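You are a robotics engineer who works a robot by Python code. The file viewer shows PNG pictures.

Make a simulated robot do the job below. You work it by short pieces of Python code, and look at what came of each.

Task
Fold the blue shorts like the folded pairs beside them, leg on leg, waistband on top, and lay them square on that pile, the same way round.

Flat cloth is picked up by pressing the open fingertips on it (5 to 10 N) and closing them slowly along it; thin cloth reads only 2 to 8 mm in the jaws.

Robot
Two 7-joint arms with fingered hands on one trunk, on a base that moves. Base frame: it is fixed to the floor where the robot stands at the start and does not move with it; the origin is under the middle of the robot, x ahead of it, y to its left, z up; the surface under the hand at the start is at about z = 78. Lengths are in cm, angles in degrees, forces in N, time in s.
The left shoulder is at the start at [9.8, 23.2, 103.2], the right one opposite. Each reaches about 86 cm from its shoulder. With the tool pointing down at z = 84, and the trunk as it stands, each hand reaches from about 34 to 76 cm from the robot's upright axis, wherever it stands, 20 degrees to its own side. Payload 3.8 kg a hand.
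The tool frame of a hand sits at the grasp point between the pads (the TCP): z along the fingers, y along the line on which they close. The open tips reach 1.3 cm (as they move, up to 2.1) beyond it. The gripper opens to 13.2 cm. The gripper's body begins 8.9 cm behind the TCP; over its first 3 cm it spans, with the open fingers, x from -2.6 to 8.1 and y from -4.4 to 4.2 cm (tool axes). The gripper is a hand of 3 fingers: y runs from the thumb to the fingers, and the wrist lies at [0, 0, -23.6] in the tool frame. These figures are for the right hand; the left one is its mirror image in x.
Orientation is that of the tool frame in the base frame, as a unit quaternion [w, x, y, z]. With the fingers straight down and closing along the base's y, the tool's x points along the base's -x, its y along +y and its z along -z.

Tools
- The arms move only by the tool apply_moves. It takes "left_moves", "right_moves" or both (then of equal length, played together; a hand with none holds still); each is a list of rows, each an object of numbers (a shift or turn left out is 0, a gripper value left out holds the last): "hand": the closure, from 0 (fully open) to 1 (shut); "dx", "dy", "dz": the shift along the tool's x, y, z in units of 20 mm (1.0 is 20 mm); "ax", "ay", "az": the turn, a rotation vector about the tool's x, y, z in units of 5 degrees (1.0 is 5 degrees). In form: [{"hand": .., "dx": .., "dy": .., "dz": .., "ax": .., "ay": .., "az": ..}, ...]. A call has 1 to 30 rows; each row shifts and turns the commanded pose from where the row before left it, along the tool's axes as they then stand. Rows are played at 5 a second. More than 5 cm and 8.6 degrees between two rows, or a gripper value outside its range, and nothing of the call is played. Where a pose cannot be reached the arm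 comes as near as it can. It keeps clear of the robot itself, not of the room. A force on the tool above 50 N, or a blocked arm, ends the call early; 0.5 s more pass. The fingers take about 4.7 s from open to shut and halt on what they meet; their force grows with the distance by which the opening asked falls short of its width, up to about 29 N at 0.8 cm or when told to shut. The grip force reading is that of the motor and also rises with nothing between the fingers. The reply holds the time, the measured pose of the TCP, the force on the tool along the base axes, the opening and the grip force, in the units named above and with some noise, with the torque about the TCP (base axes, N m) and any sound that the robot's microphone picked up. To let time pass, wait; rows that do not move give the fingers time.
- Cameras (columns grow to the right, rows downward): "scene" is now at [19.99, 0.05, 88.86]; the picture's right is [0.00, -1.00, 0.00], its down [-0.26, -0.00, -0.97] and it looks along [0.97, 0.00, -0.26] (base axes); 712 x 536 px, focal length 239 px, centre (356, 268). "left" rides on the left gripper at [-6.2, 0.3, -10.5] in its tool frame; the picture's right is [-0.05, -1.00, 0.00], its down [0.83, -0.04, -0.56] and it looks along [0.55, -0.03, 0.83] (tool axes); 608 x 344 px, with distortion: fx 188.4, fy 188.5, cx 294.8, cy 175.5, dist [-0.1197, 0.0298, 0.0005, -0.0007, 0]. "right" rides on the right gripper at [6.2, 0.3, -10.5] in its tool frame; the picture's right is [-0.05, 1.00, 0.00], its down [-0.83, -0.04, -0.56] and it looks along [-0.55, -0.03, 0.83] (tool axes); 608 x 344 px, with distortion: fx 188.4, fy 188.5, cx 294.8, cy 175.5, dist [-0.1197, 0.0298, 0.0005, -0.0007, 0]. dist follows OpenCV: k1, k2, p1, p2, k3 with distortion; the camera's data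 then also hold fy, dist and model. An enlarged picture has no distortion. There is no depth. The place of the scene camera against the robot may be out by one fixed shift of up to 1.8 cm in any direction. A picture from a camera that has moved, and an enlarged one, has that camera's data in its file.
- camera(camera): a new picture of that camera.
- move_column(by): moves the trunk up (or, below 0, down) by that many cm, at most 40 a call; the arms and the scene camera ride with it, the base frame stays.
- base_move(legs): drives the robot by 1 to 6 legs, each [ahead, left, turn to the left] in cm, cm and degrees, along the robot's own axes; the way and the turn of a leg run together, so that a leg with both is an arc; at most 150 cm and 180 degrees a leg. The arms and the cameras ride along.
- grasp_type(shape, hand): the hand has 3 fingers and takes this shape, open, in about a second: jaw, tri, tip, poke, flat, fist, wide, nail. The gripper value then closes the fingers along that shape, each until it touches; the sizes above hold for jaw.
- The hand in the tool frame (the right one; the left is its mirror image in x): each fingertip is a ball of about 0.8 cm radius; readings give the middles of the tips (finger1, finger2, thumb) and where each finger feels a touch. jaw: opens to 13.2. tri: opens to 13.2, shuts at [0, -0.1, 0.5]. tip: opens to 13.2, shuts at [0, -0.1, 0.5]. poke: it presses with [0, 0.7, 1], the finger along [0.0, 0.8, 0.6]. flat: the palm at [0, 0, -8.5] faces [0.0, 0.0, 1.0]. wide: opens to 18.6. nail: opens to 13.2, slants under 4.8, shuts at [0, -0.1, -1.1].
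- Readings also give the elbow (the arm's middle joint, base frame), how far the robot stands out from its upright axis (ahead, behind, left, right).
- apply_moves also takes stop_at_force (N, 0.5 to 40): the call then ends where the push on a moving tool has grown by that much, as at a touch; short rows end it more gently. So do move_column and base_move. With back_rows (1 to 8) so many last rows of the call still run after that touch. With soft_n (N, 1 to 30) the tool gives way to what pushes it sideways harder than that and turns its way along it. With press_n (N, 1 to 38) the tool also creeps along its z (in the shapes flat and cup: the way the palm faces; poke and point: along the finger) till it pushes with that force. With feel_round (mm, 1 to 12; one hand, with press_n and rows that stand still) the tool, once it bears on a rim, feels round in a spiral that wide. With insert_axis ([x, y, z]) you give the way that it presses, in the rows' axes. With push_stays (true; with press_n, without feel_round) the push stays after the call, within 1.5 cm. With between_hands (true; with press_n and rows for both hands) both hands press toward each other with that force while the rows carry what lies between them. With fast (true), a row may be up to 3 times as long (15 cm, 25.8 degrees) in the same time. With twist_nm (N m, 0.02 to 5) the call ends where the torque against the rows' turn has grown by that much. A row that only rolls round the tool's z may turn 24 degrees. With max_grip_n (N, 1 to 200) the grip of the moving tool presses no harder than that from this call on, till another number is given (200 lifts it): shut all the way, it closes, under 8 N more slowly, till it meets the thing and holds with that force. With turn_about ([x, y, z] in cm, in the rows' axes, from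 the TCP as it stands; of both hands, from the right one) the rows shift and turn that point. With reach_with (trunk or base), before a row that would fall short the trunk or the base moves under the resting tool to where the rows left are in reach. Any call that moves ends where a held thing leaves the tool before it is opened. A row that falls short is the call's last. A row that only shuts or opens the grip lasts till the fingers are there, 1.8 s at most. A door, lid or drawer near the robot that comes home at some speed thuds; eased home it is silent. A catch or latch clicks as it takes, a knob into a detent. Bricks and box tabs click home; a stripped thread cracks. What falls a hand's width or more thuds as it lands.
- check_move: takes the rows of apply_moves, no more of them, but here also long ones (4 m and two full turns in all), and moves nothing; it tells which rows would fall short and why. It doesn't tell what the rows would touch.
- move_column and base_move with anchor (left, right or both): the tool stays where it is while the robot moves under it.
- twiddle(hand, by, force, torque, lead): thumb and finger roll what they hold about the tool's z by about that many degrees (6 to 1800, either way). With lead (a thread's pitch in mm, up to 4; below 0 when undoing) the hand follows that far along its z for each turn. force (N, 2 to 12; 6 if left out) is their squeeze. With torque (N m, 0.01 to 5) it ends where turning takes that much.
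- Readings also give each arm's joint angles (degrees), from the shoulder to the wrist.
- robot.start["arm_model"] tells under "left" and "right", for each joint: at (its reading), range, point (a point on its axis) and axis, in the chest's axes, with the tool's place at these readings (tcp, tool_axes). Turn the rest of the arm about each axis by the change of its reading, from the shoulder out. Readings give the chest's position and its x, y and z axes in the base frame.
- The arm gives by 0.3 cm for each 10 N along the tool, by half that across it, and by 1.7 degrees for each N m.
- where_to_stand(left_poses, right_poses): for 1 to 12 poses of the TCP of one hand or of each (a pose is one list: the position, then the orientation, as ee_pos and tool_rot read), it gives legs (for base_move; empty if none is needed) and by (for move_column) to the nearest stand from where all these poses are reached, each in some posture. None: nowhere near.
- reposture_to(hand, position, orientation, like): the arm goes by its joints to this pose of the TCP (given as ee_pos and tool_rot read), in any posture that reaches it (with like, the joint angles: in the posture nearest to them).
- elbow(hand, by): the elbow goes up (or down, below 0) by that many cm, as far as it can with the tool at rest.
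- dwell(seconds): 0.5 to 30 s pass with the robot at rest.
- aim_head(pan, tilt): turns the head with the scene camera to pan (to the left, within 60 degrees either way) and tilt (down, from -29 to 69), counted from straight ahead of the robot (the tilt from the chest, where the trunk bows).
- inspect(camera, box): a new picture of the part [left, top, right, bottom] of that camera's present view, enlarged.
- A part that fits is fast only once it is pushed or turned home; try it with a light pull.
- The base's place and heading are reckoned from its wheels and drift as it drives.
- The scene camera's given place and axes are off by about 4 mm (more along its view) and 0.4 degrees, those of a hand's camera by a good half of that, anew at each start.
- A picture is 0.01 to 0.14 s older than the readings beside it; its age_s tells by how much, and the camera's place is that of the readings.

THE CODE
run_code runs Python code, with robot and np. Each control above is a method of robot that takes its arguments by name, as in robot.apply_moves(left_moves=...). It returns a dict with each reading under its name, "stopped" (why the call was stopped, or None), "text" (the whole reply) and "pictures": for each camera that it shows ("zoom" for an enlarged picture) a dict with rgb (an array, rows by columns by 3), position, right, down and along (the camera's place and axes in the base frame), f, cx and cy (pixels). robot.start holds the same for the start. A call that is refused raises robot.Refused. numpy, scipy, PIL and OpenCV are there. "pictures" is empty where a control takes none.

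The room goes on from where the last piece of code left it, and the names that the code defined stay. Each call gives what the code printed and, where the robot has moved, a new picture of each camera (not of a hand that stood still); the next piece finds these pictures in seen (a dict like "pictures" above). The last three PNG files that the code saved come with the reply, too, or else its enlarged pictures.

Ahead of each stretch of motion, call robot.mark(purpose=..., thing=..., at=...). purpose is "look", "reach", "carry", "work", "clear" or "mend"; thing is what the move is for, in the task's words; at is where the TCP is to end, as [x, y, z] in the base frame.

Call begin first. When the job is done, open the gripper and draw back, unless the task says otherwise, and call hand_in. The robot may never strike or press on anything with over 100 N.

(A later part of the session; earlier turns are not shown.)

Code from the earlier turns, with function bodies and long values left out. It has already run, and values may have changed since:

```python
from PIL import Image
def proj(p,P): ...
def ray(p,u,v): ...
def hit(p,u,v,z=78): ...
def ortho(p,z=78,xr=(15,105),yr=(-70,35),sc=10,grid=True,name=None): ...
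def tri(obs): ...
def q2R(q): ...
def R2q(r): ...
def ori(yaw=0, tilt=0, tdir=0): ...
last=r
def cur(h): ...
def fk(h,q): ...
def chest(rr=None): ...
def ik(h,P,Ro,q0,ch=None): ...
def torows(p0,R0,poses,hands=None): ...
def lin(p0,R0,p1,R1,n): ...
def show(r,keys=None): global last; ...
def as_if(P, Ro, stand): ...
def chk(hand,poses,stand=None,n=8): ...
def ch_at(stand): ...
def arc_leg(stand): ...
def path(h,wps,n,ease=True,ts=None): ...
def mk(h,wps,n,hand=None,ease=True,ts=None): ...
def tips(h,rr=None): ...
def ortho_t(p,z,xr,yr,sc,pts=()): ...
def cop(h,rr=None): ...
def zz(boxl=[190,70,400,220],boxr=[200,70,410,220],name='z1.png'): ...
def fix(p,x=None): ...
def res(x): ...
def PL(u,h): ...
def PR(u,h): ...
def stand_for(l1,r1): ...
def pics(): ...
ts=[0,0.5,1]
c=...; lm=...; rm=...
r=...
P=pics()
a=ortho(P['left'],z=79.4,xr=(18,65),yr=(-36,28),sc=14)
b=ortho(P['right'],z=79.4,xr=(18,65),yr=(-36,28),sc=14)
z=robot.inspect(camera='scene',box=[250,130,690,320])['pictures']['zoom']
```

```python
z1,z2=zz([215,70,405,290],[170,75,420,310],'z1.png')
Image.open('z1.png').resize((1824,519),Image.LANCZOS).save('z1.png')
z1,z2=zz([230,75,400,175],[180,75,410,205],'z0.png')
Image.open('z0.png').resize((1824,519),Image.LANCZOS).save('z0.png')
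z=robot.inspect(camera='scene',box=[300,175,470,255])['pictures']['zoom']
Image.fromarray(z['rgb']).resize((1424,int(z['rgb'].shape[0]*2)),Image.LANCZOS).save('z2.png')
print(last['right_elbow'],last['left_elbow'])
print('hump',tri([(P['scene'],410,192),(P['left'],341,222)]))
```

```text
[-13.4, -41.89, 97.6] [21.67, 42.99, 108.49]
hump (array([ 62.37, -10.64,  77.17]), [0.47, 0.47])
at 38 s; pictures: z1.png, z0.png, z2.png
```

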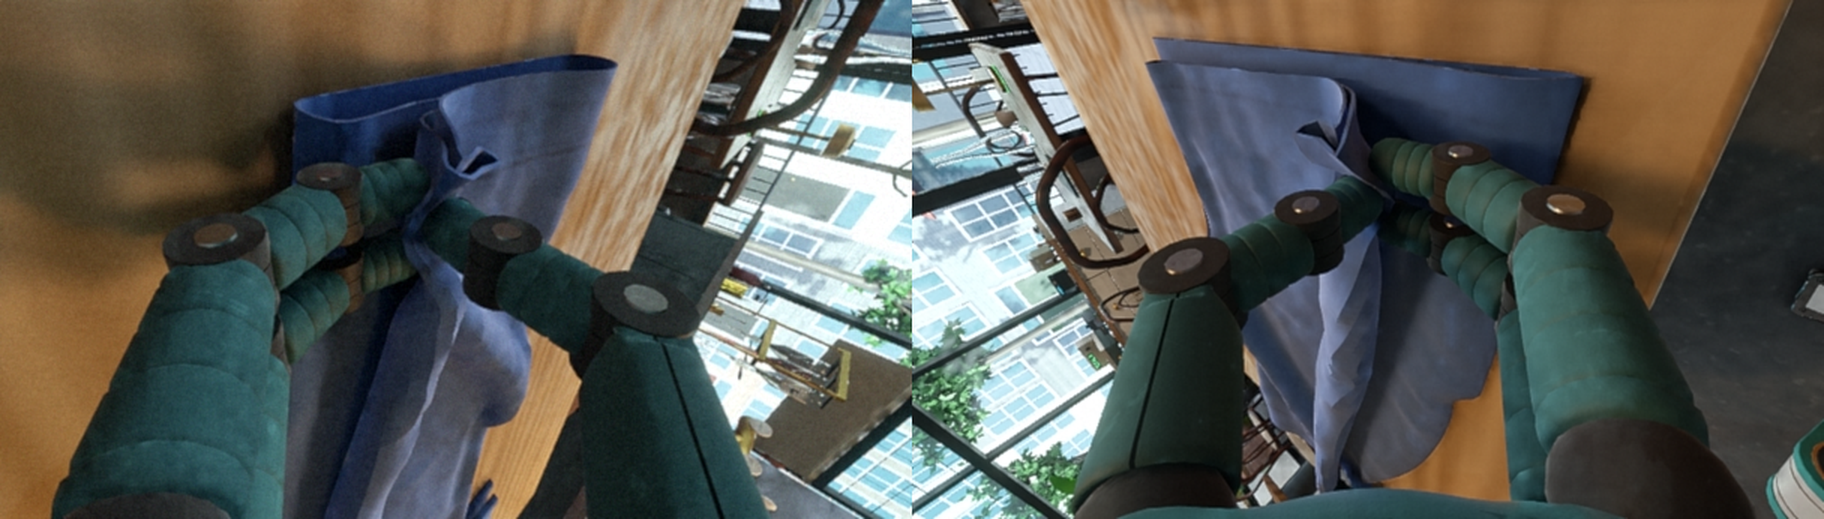

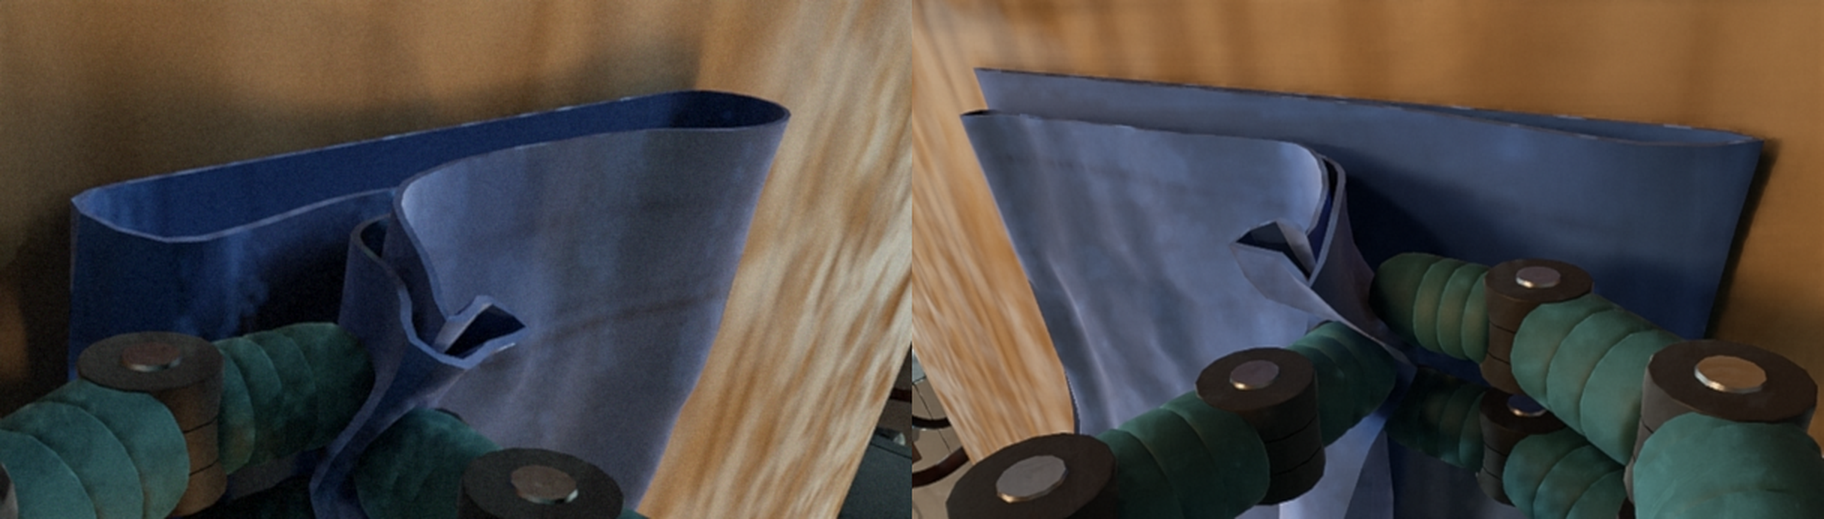

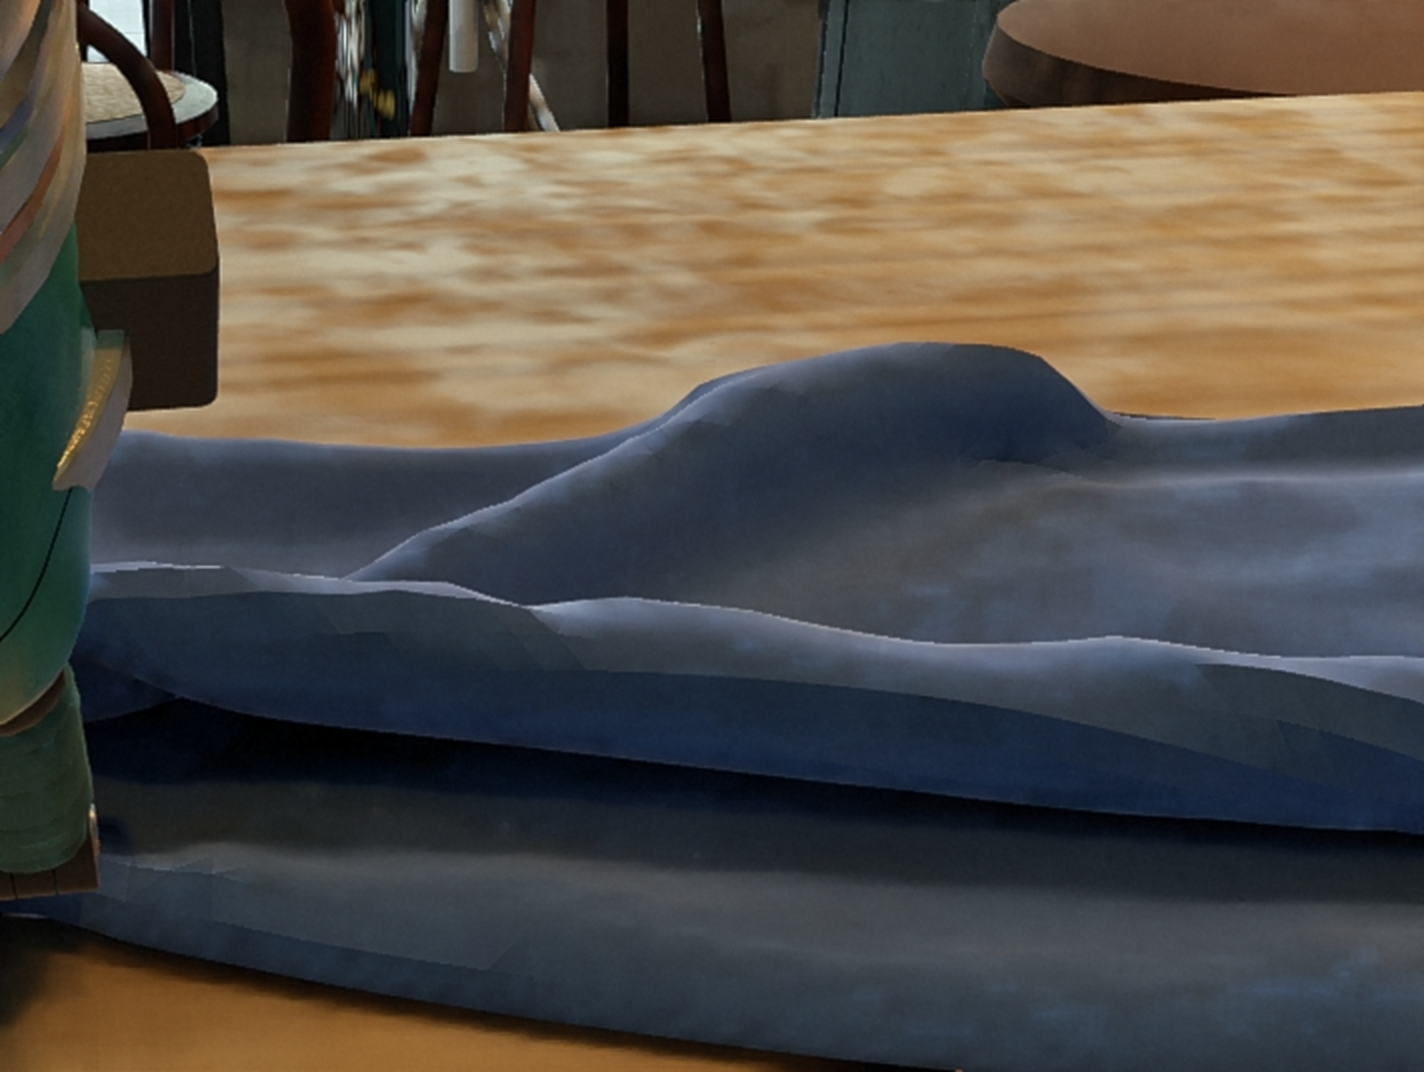

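```python
pl,Rl=cur('left');pr,Rr_=cur('right')
lm=mk('left',[(pl+[-0.2,-0.4,0],Rl)],4,1)
rm=mk('right',[(pr+[-1.6,-1.0,0],Rr_)],4,1)
c=robot.check_move(left_moves=lm,right_moves=rm);print(c['text'])
if 'short' not in c['text']:
    r=robot.apply_moves(left_moves=lm,right_moves=rm);show(r)
P=pics()
z=robot.inspect(camera='scene',box=[250,130,690,320])['pictures']['zoom']
Image.fromarray(z['rgb']).resize((1424,int(z['rgb'].shape[0]*2)),Image.LANCZOS).save('z2.png')
z1,z2=zz([230,75,400,175],[180,75,410,205],'z0.png')
Image.open('z0.png').resize((1824,519),Image.LANCZOS).save('z0.png')
```

```text
every row is in reach
left fingertips at the last pose, as now bent (base frame): [[35.2, 16.8, 81.6], [35.3, 14.4, 81.5], [36.2, 15.7, 82.7]]
right fingertips at the last pose, as now bent (base frame): [[26.3, -28.0, 81.5], [26.3, -25.7, 81.6], [27.0, -26.9, 82.7]]
time_s=39.3 | stopped=None | left_ee_pos=[35.59, 15.64, 82.24] | left_contact_force=[-0.6, -1.2, -0.6] | left_width=0.84 | left_finger_force=29.5 | left_joint angles=[100.5, 35.0, -94.0, 117.1, -150.0, 89.1, 113.6] | right_ee_pos=[26.65, -26.83, 82.29] | right_contact_force=[0.7, 1.9, 0.0] | right_width=1.08 | right_finger_force=28.6 | right_joint angles=[-15.7, 58.9, 21.3, 138.9, -139.9, 59.1, 36.3] | robot x, y, heading=[-14.66, 10.73, 4.6] | chest position=[-12.08, 11.14, 112.01]
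at 40 s; pictures: scene, right, left, z2.png, z0.png
```

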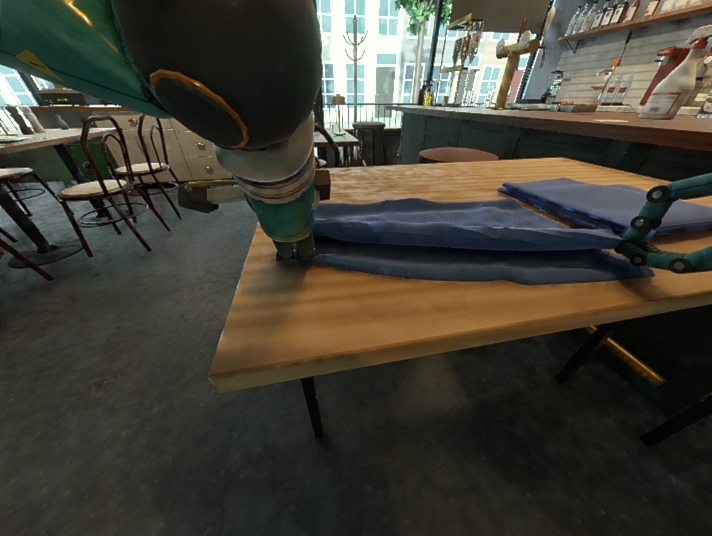

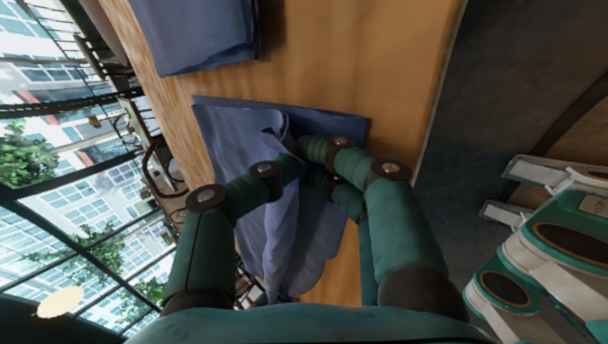

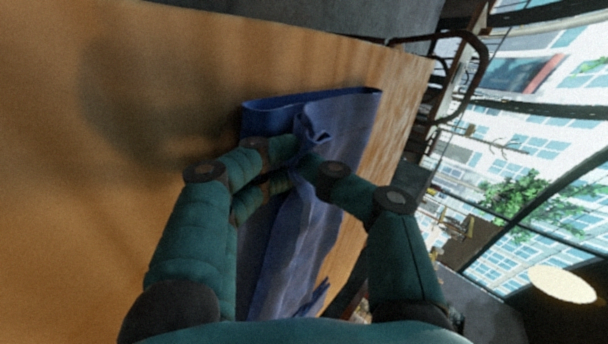

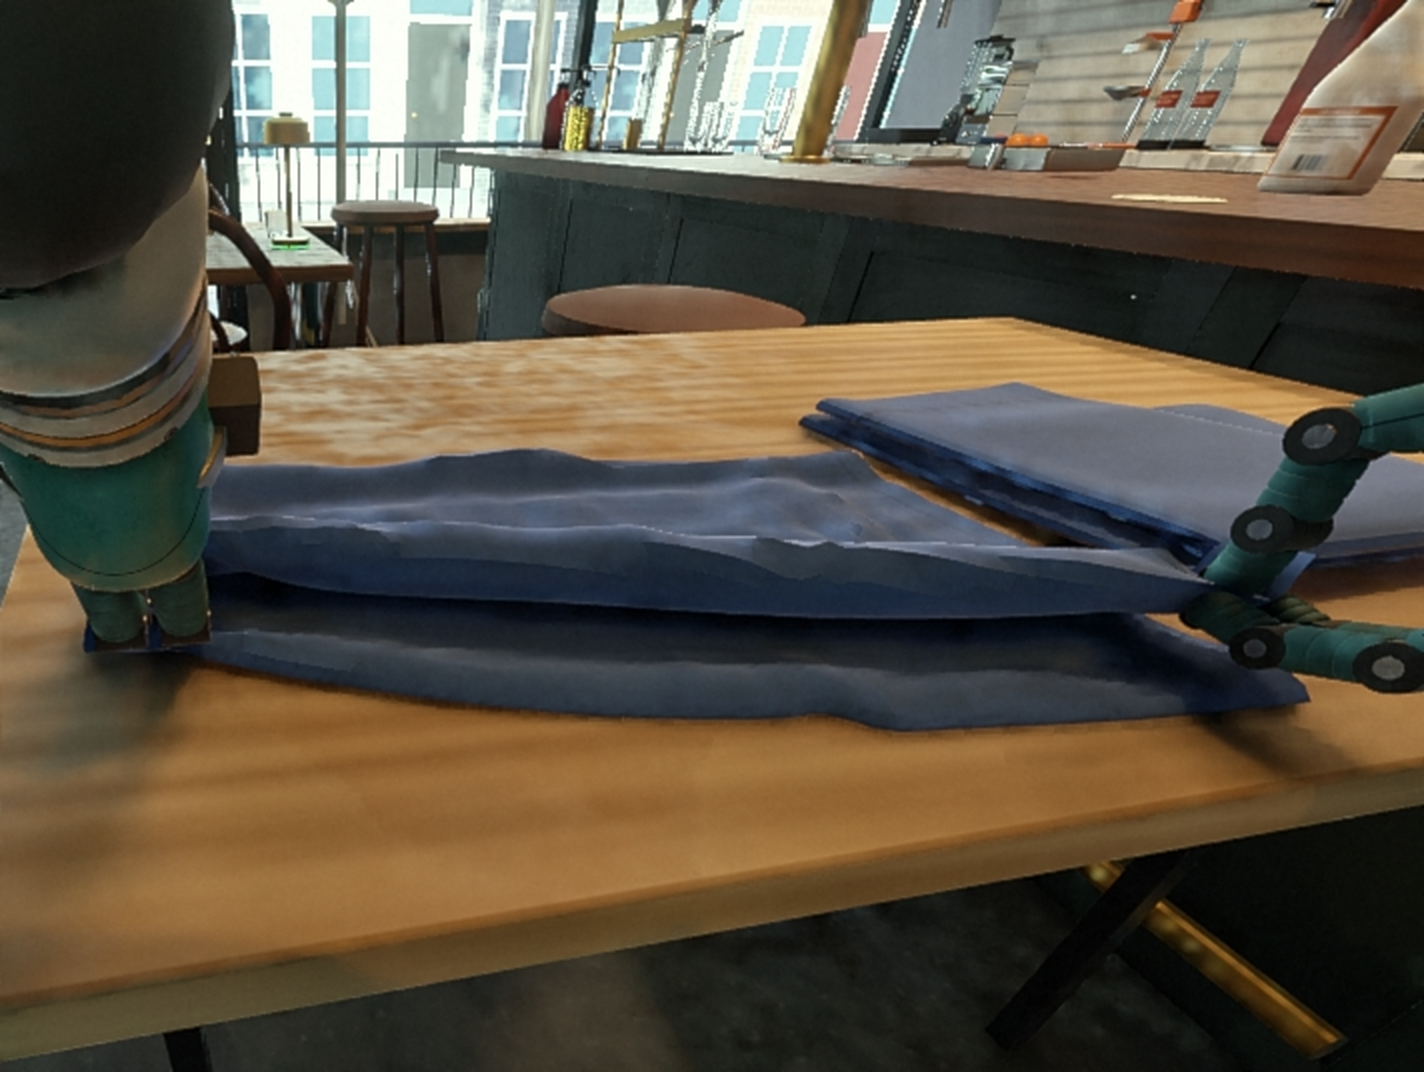

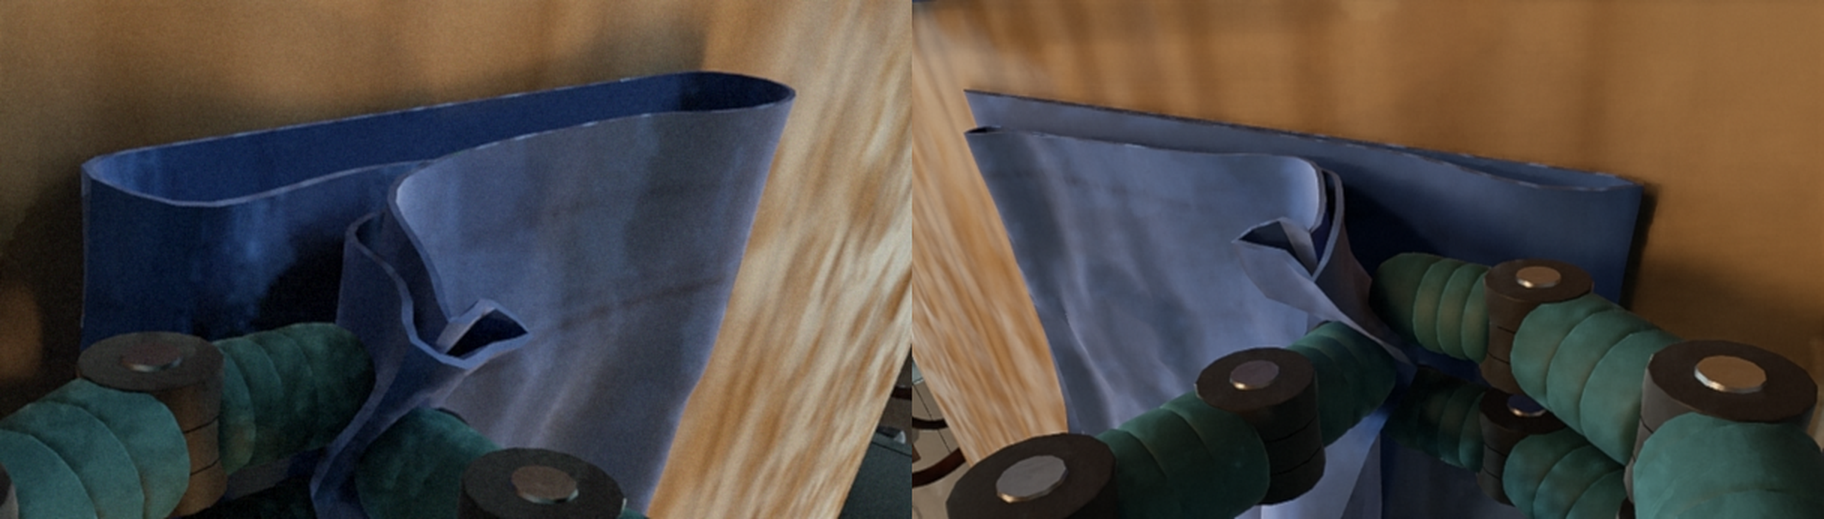

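```python
pl,Rl=cur('left');pr,Rr_=cur('right')
robot.mark(purpose='clear',thing='blue shorts, folded leg on leg',at=[36,18,95])
n=14
hv=[0.94,0.88,0.82,0.77]+[0.77]*2+list(np.linspace(0.77,0.55,9)[1:])
def mk2(h,segs,hand):
    p0,R0=cur(h);pp=[];a,b=p0,R0
    for P_,Ro,k in segs:
        pp+=lin(a,b,P_,Ro,k);a,b=np.array(P_,float),Ro
    return torows(p0,R0,pp,hand)
lm=mk2('left',[(pl+[-0.3,0,0.9],Rl,4),(pl+[-4.0,0,2.5],ori(94,42,4),3),(pl+[-4.5,1,7],ori(88,28,4),3),(pl+[-1.5,2,13],ori(72,10,4),4)],hv)
rm=mk2('right',[(pr+[-0.3,0,0.9],Rr_,4),(pr+[-3.2,-0.5,2.5],ori(91,36,4),3),(pr+[-2.5,-0.5,7],ori(86,22,4),3),(pr+[2,1.5,12],ori(72,10,4),4)],hv)
c=robot.check_move(left_moves=lm,right_moves=rm);print(c['text'])
if 'short' not in c['text']:
    r=robot.apply_moves(left_moves=lm,right_moves=rm);show(r);print(r['right_elbow'])
    P=pics()
    a=ortho(P['left'],z=79.4,xr=(18,65),yr=(-36,28),sc=14);b=ortho(P['right'],z=79.4,xr=(18,65),yr=(-36,28),sc=14)
    Image.fromarray(np.vstack([a,b])).save('z0.png')
    z=robot.inspect(camera='scene',box=[250,130,690,320])['pictures']['zoom']
    Image.fromarray(z['rgb']).resize((1424,int(z['rgb'].shape[0]*2)),Image.LANCZOS).save('z2.png')
```

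```text
every row is in reach
left fingertips at the last pose, as now bent (base frame): [[33.8, 19.0, 94.9], [33.0, 16.7, 94.7], [34.8, 17.4, 95.3]]
right fingertips at the last pose, as now bent (base frame): [[27.6, -26.3, 93.8], [28.3, -24.0, 94.0], [29.1, -25.5, 94.5]]
time_s=43.1 | stopped=None | left_ee_pos=[34.03, 17.63, 95.27] | left_contact_force=[-0.5, 0.1, -0.2] | left_width=5.92 | left_finger_force=0.1 | left_joint angles=[113.1, 45.2, -74.7, 102.4, -91.3, 88.6, 59.6] | right_ee_pos=[28.58, -25.38, 94.38] | right_contact_force=[0.1, -0.1, -0.2] | right_width=5.88 | right_finger_force=0.0 | right_joint angles=[2.3, 106.4, 21.6, 121.0, -82.0, 76.1, 60.2] | robot x, y, heading=[-14.67, 10.72, 4.6] | chest position=[-12.21, 11.07, 112.2]
[0.32, -42.99, 120.1]
at 43 s; pictures: scene, right, left, z0.png, z2.png
```

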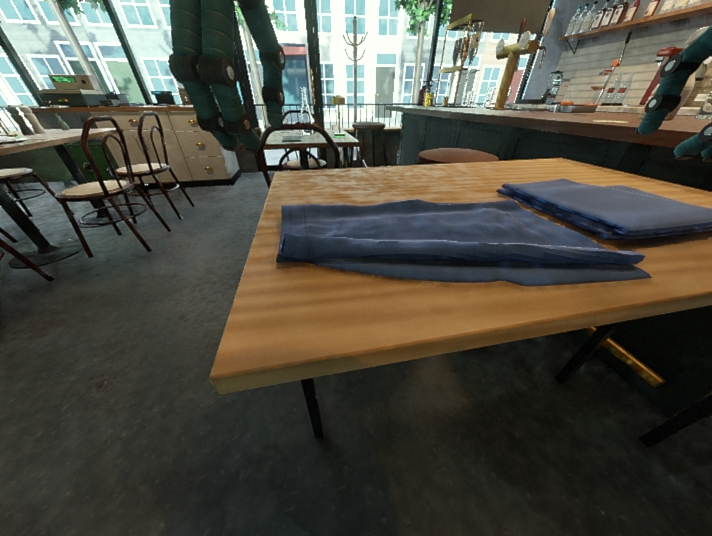

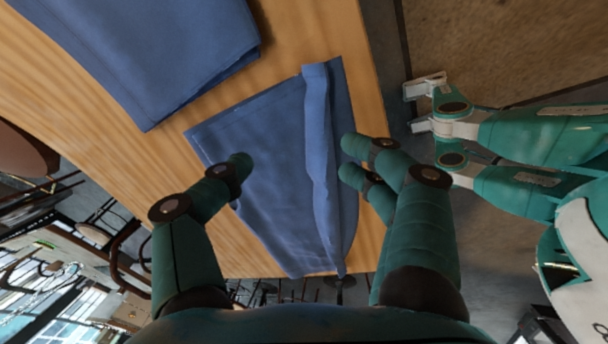

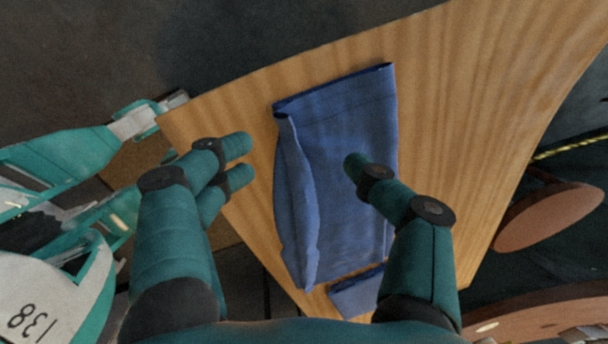

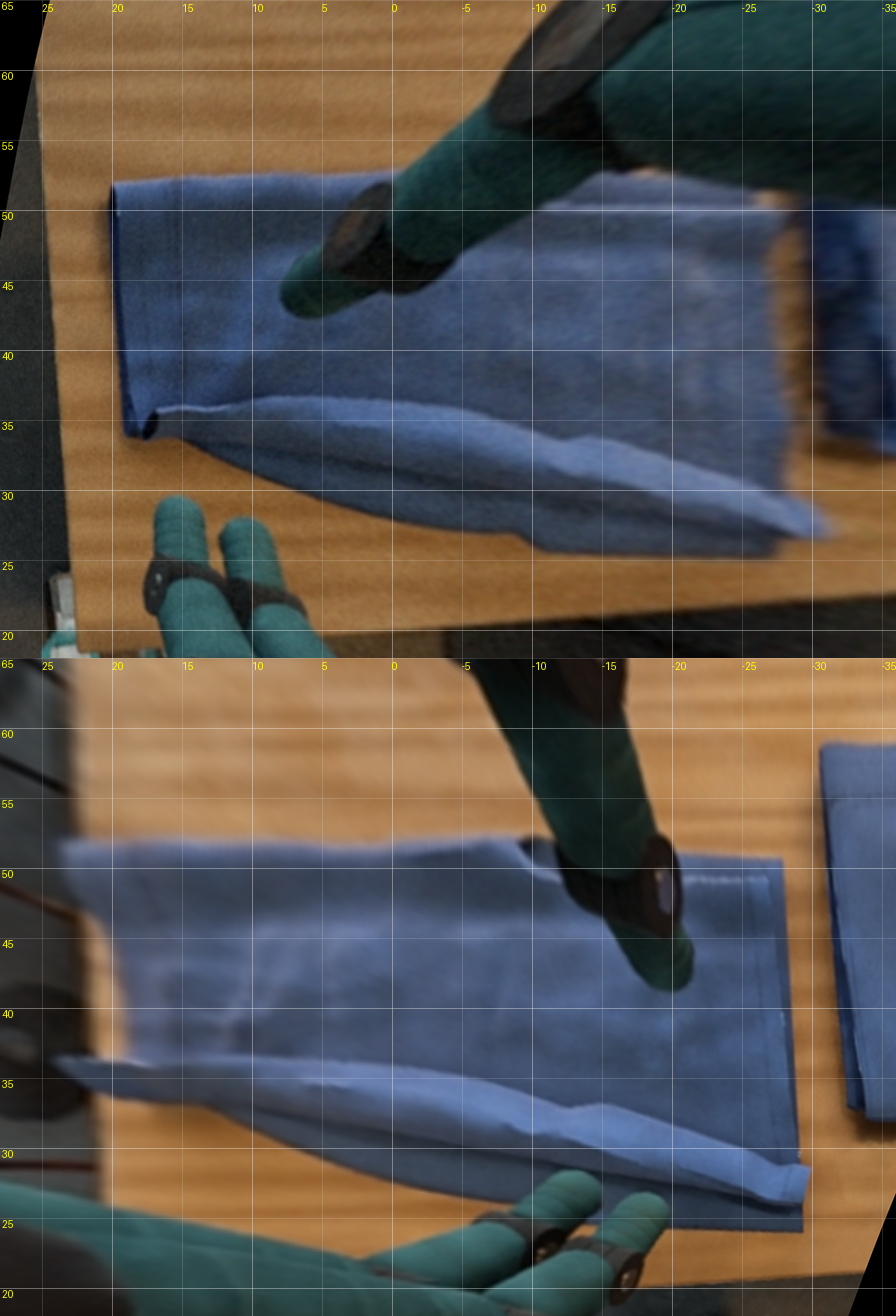

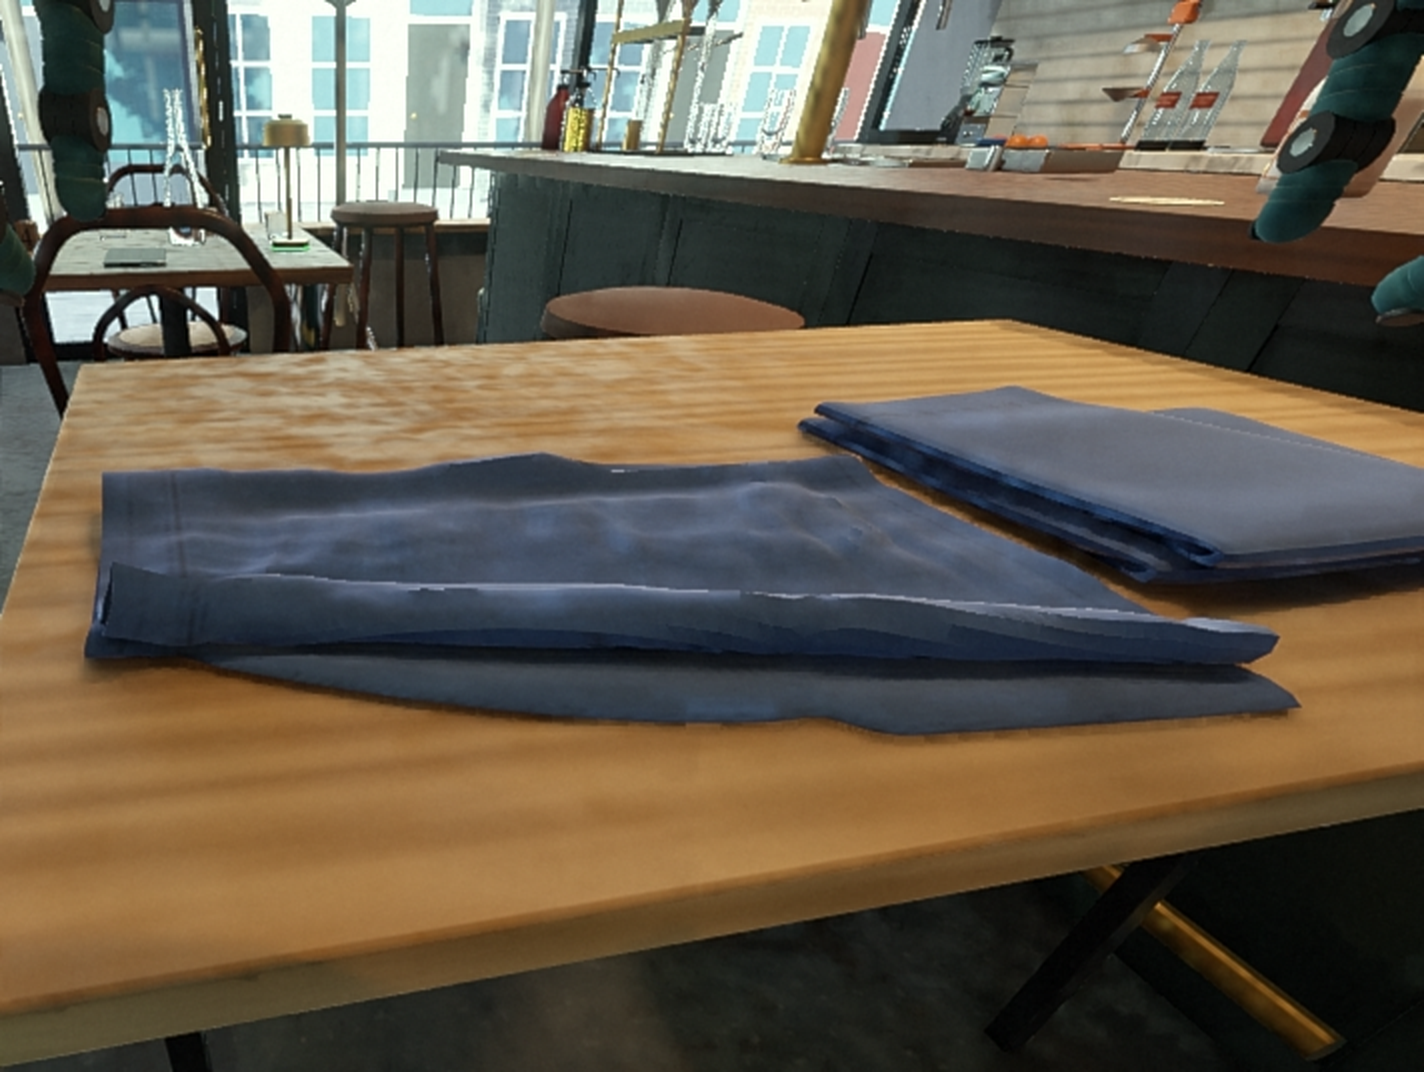

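```python
z1,z2=zz([250,85,350,145],[270,50,370,110],'z0.png')
Image.open('z0.png').resize((1824,519),Image.LANCZOS).save('z0.png')
z3,z4=zz([200,100,420,310],[220,60,420,290],'z1.png')
Image.open('z1.png').resize((1824,519),Image.LANCZOS).save('z1.png')
zs=robot.inspect(camera='scene',box=[265,205,355,275])['pictures']['zoom'];zs2=robot.inspect(camera='scene',box=[575,225,665,295])['pictures']['zoom']
Image.fromarray(np.hstack([zs['rgb'],zs2['rgb']])).save('z2.png')
print(P['left']['position'],P['right']['position'],P['scene']['position'])
```

```text
[ 33.88  23.4  106.02] [ 24.63 -31.35 104.18] [ 5.67 10.32 96.35]
at 43 s; pictures: z0.png, z1.png, z2.png
```

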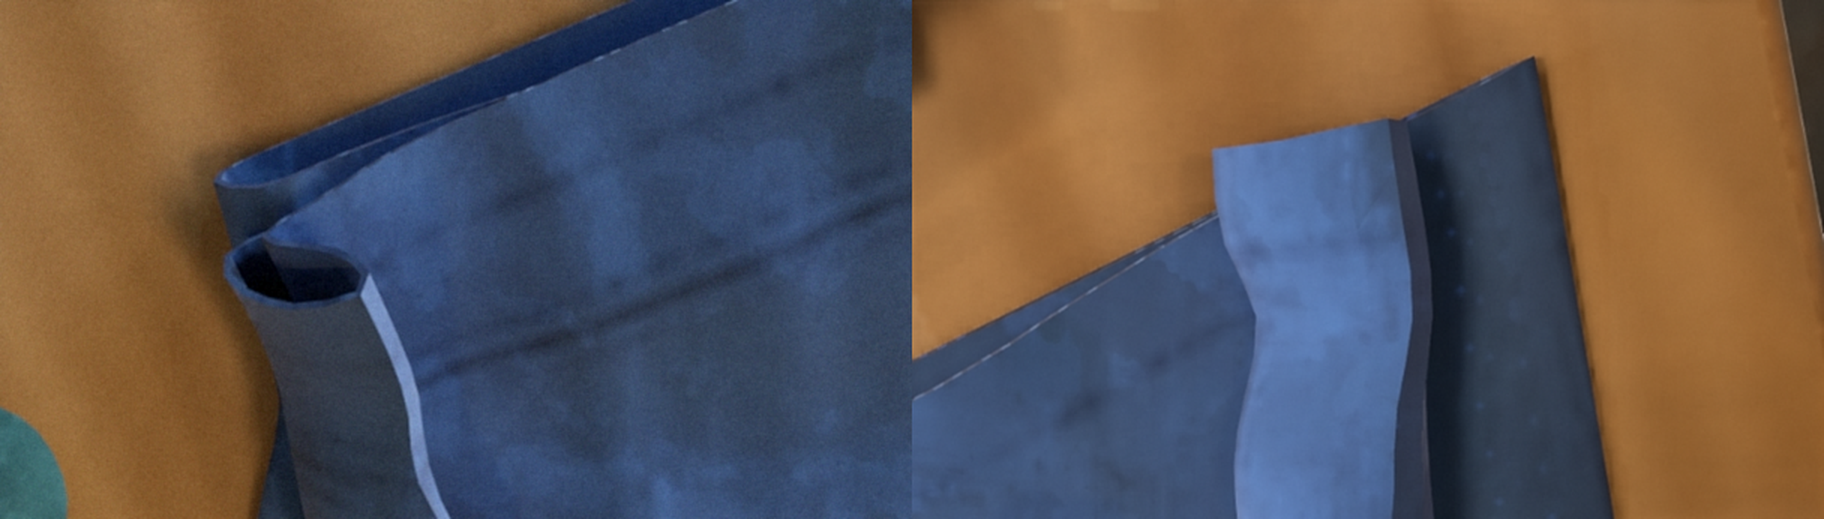

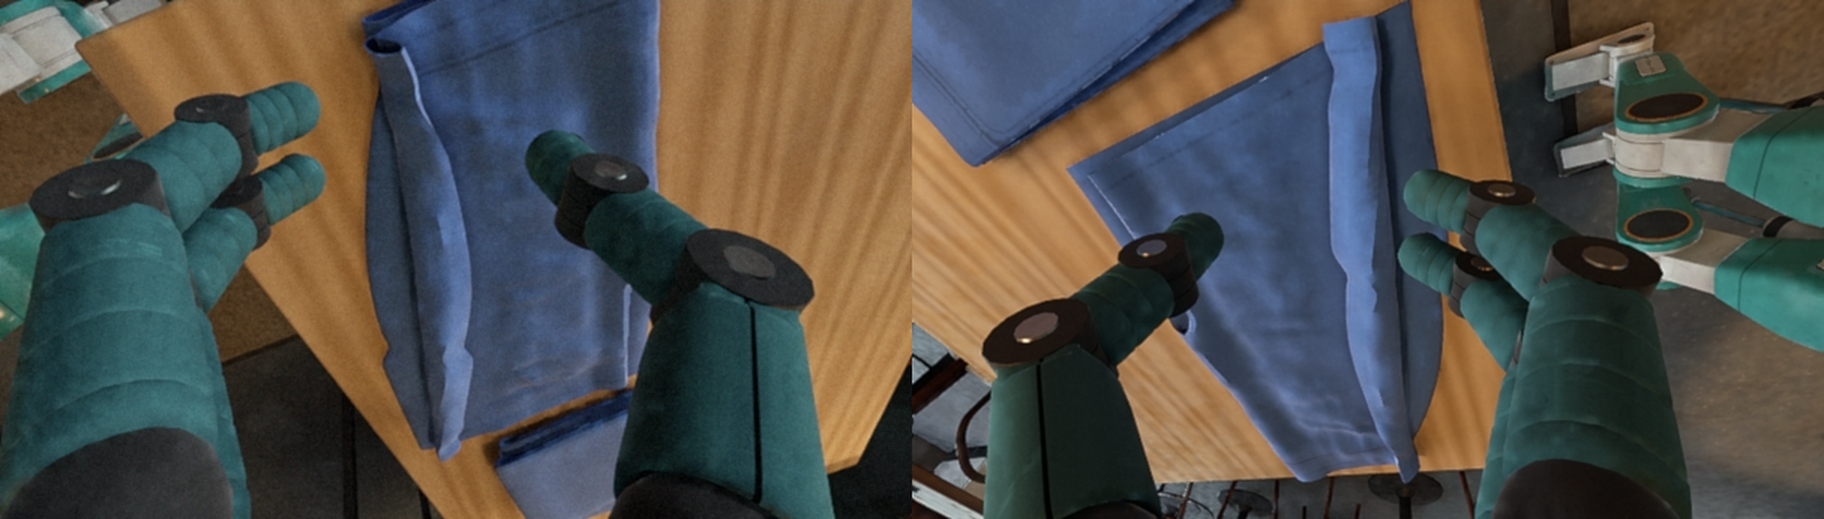

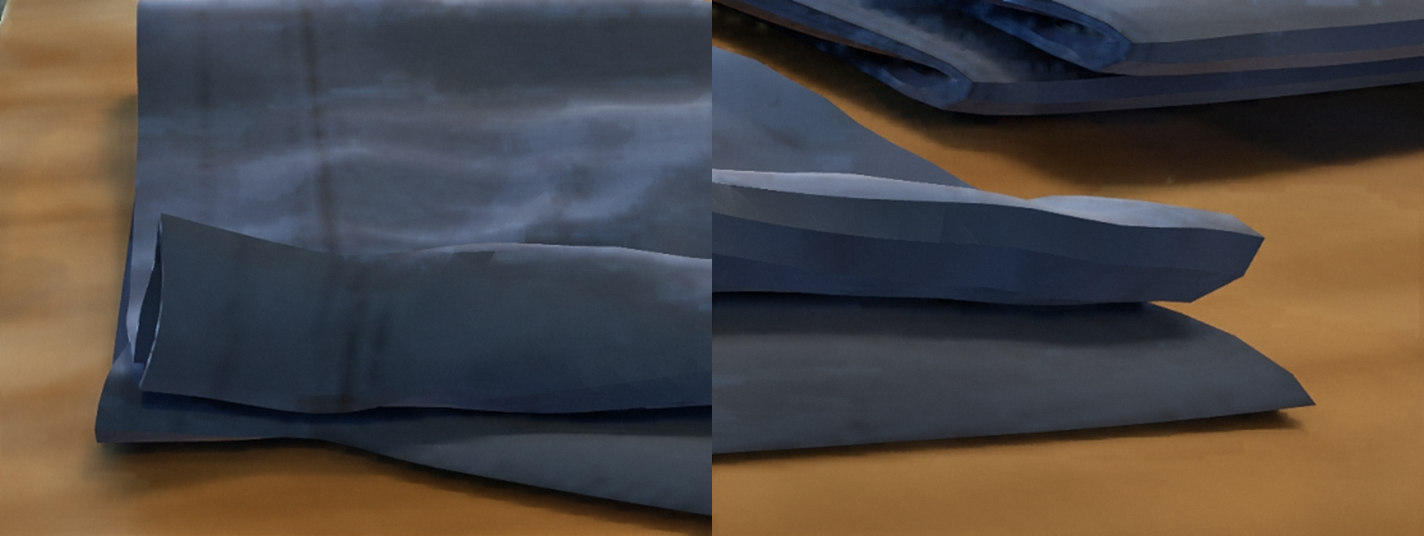

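```python
k=1/1.5
print('waist lip top',tri([(z1,367*k,277*k),(fix(zs),163,213),(z4,(1407-912)*k,483*k)]))
print('waist lip base',tri([(z1,226*k,262*k),(fix(zs),140,388)]))
print('lower waist corner',tri([(z1,215*k,182*k),(fix(zs),96,440)]))
print('hem lip tip',tri([(z2,(1214-912)*k,151*k),(z3,445*k,460*k)]))
print('hem lip bend',tri([(z2,(1392-912)*k,120*k),(fix(zs2),1264-712,237)]))
print('lower hem corner',tri([(z2,(1534-912)*k,57*k),(z3,422*k,446*k),(fix(zs2),1315-712,404)]))
print('notch',tri([(z3,463*k,350*k),(z4,(1346-912)*k,272*k)]))
print('top inner hem',tri([(z4,(1088-912)*k,176*k),(z3,627*k,388*k)]), hit(z4,(1088-912)*k,176*k,79),hit(z4,(1067-912)*k,167*k,78.5))
print('waist fold',tri([(P['left'],394,63),(fix(P['scene']),281,206)]),hit(P['left'],394,63,79.6))
for zz_ in (81,82,83):
    print(zz_,[hit(z3,u*k,v*k,zz_)[:2] for u,v in ((417,95),(440,150),(462,215),(471,285),(473,360),(466,420))])
a=ortho(P['left'],z=82,xr=(20,45),yr=(-34,24),sc=20);b=ortho(P['right'],z=82,xr=(20,45),yr=(-34,24),sc=20);c=ortho(fix(P['scene']),z=82,xr=(20,45),yr=(-34,24),sc=20)
Image.fromarray(np.vstack([a,b,c])).save('z0.png')
```

```text
waist lip top (array([35.1 , 17.48, 82.32]), [0.49, 0.31, 0.49])
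waist lip base (array([33.56, 17.83, 79.44]), [0.12, 0.12])
lower waist corner (array([33.79, 18.87, 78.24]), [0.1, 0.1])
hem lip tip (array([ 27.87, -29.78,  80.4 ]), [0.55, 0.55])
hem lip bend (array([ 26.08, -29.28,  80.55]), [0.18, 0.18])
lower hem corner (array([ 24.39, -29.33,  78.33]), [0.52, 0.61, 0.18])
notch (array([ 33.08, -12.67,  79.41]), [0.31, 0.31])
top inner hem (array([ 49.36, -26.82,  80.03]), [0.48, 0.48]) [ 49.71 -26.63  79.  ] [ 51.44 -27.73  78.5 ]
waist fold (array([51.65, 20.14, 79.95]), [0.24, 0.24]) [52.01 19.86 79.6 ]
81 [array([35.7 , 14.15]), array([36.18,  9.99]), array([36.5 ,  4.23]), array([35.74, -2.96]), array([ 34.01, -12.51]), array([ 31.37, -21.82])]
82 [array([35.63, 14.52]), array([36.09, 10.52]), array([36.4,  5. ]), array([35.67, -1.91]), array([ 34.  , -11.07]), array([ 31.47, -20.02])]
83 [array([35.55, 14.89]), array([36.  , 11.06]), array([36.29,  5.77]), array([35.59, -0.86]), array([34.  , -9.64]), array([ 31.57, -18.21])]
at 43 s; pictures: z0.png
```

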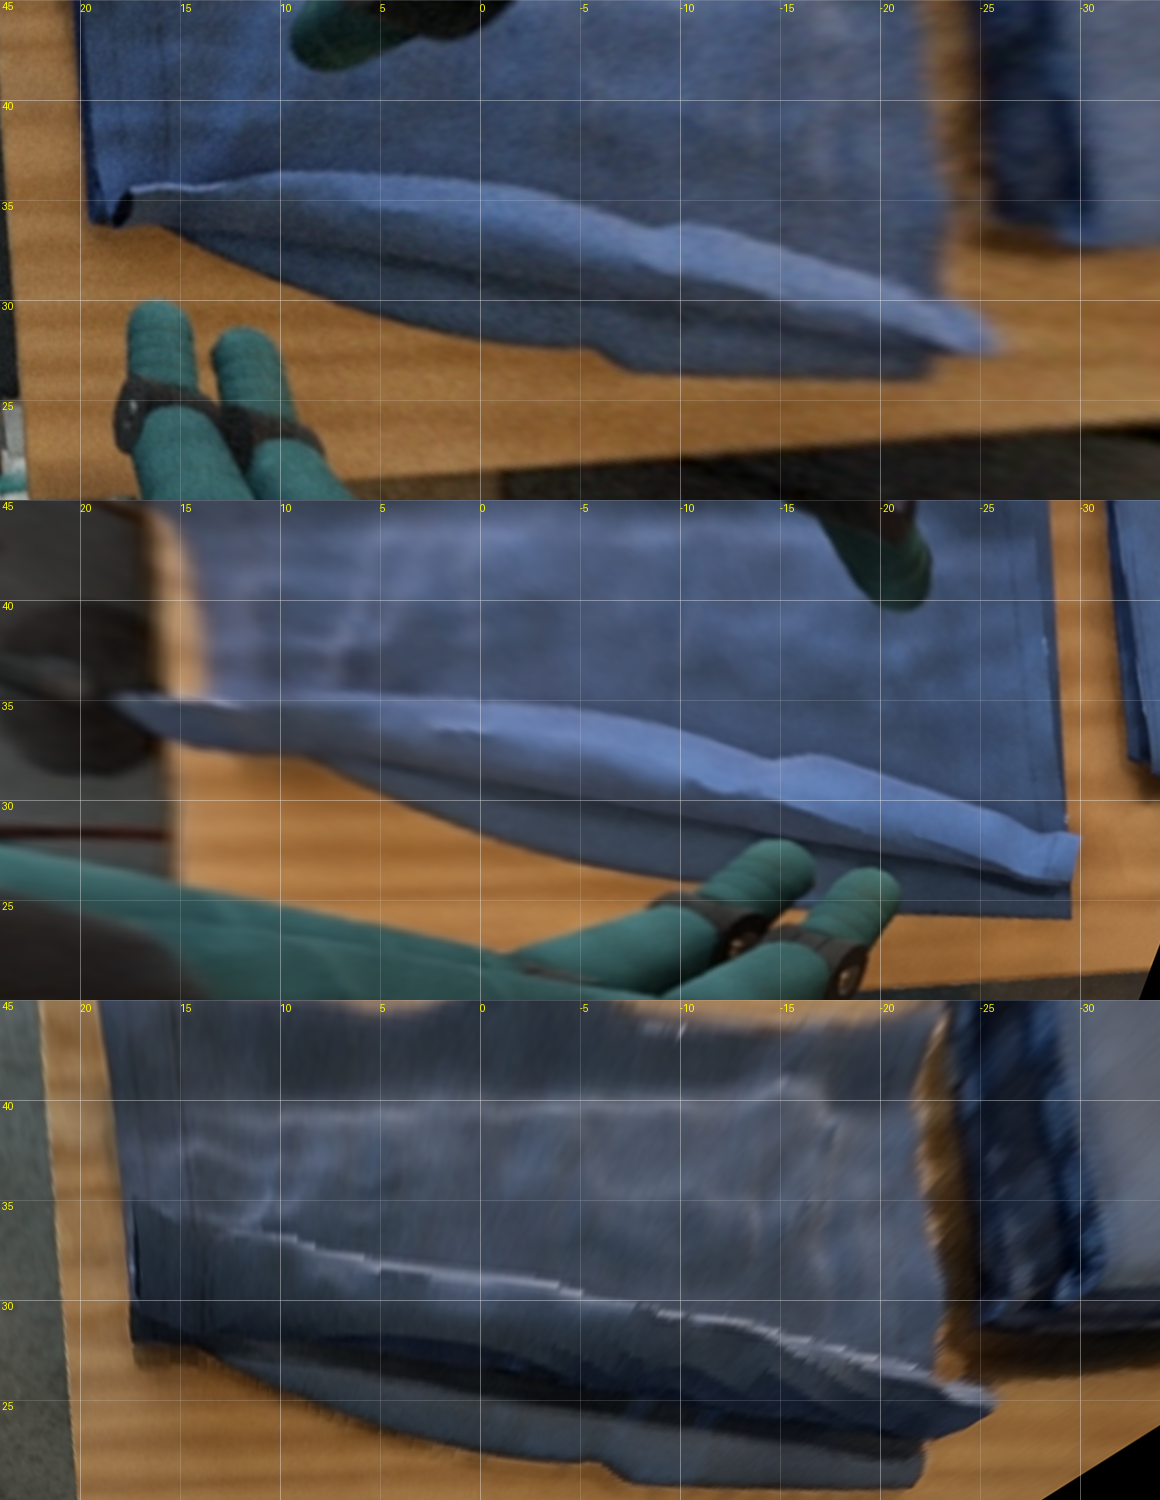

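```python
robot.mark(purpose='mend',thing='blue shorts: curled side seam of the upper leg',at=[35.0,15.6,81.3])
n=8;hv=list(np.linspace(0.55,0.66,n+1)[1:])
lm=mk('left',[([34.9,15.8,85.5],ori(92)),([34.9,15.6,81.3],ori(94))],n,hv)
rm=mk('right',[([27.9,-25.4,85],ori(84)),([27.9,-25.5,80.6],ori(86))],n,hv)
c=robot.check_move(left_moves=lm,right_moves=rm);print(c['text'])
if 'short' not in c['text']:
    r=robot.apply_moves(left_moves=lm,right_moves=rm);show(r)
    z1,z2=zz([215,80,385,200],[215,80,385,200],'z0.png')
    Image.open('z0.png').resize((1824,519),Image.LANCZOS).save('z0.png')
    z=robot.inspect(camera='scene',box=[250,130,690,320])['pictures']['zoom']
    Image.fromarray(z['rgb']).resize((1424,int(z['rgb'].shape[0]*2)),Image.LANCZOS).save('z2.png')
```

```text
every row is in reach
left fingertips at the last pose, as now bent (base frame): [[31.1, 16.5, 80.8], [31.3, 14.1, 80.8], [38.9, 15.9, 80.9]]
right fingertips at the last pose, as now bent (base frame): [[24.2, -26.4, 80.0], [24.4, -24.1, 79.9], [31.8, -25.8, 80.1]]
time_s=45.2 | stopped=None | left_ee_pos=[34.95, 15.63, 81.29] | left_contact_force=[-0.1, 0.1, 0.2] | left_width=4.44 | left_finger_force=0.1 | left_joint angles=[101.3, 34.9, -80.0, 86.9, -94.3, 81.2, 73.6] | right_ee_pos=[27.98, -25.4, 80.54] | right_contact_force=[0.2, -0.1, 0.1] | right_width=4.51 | right_finger_force=0.0 | right_joint angles=[-34.9, 134.8, 21.4, 110.6, -68.7, 40.9, 39.8] | robot x, y, heading=[-14.66, 10.73, 4.6] | chest position=[-12.14, 11.1, 112.13]
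at 45 s; pictures: scene, right, left, z0.png, z2.png
```

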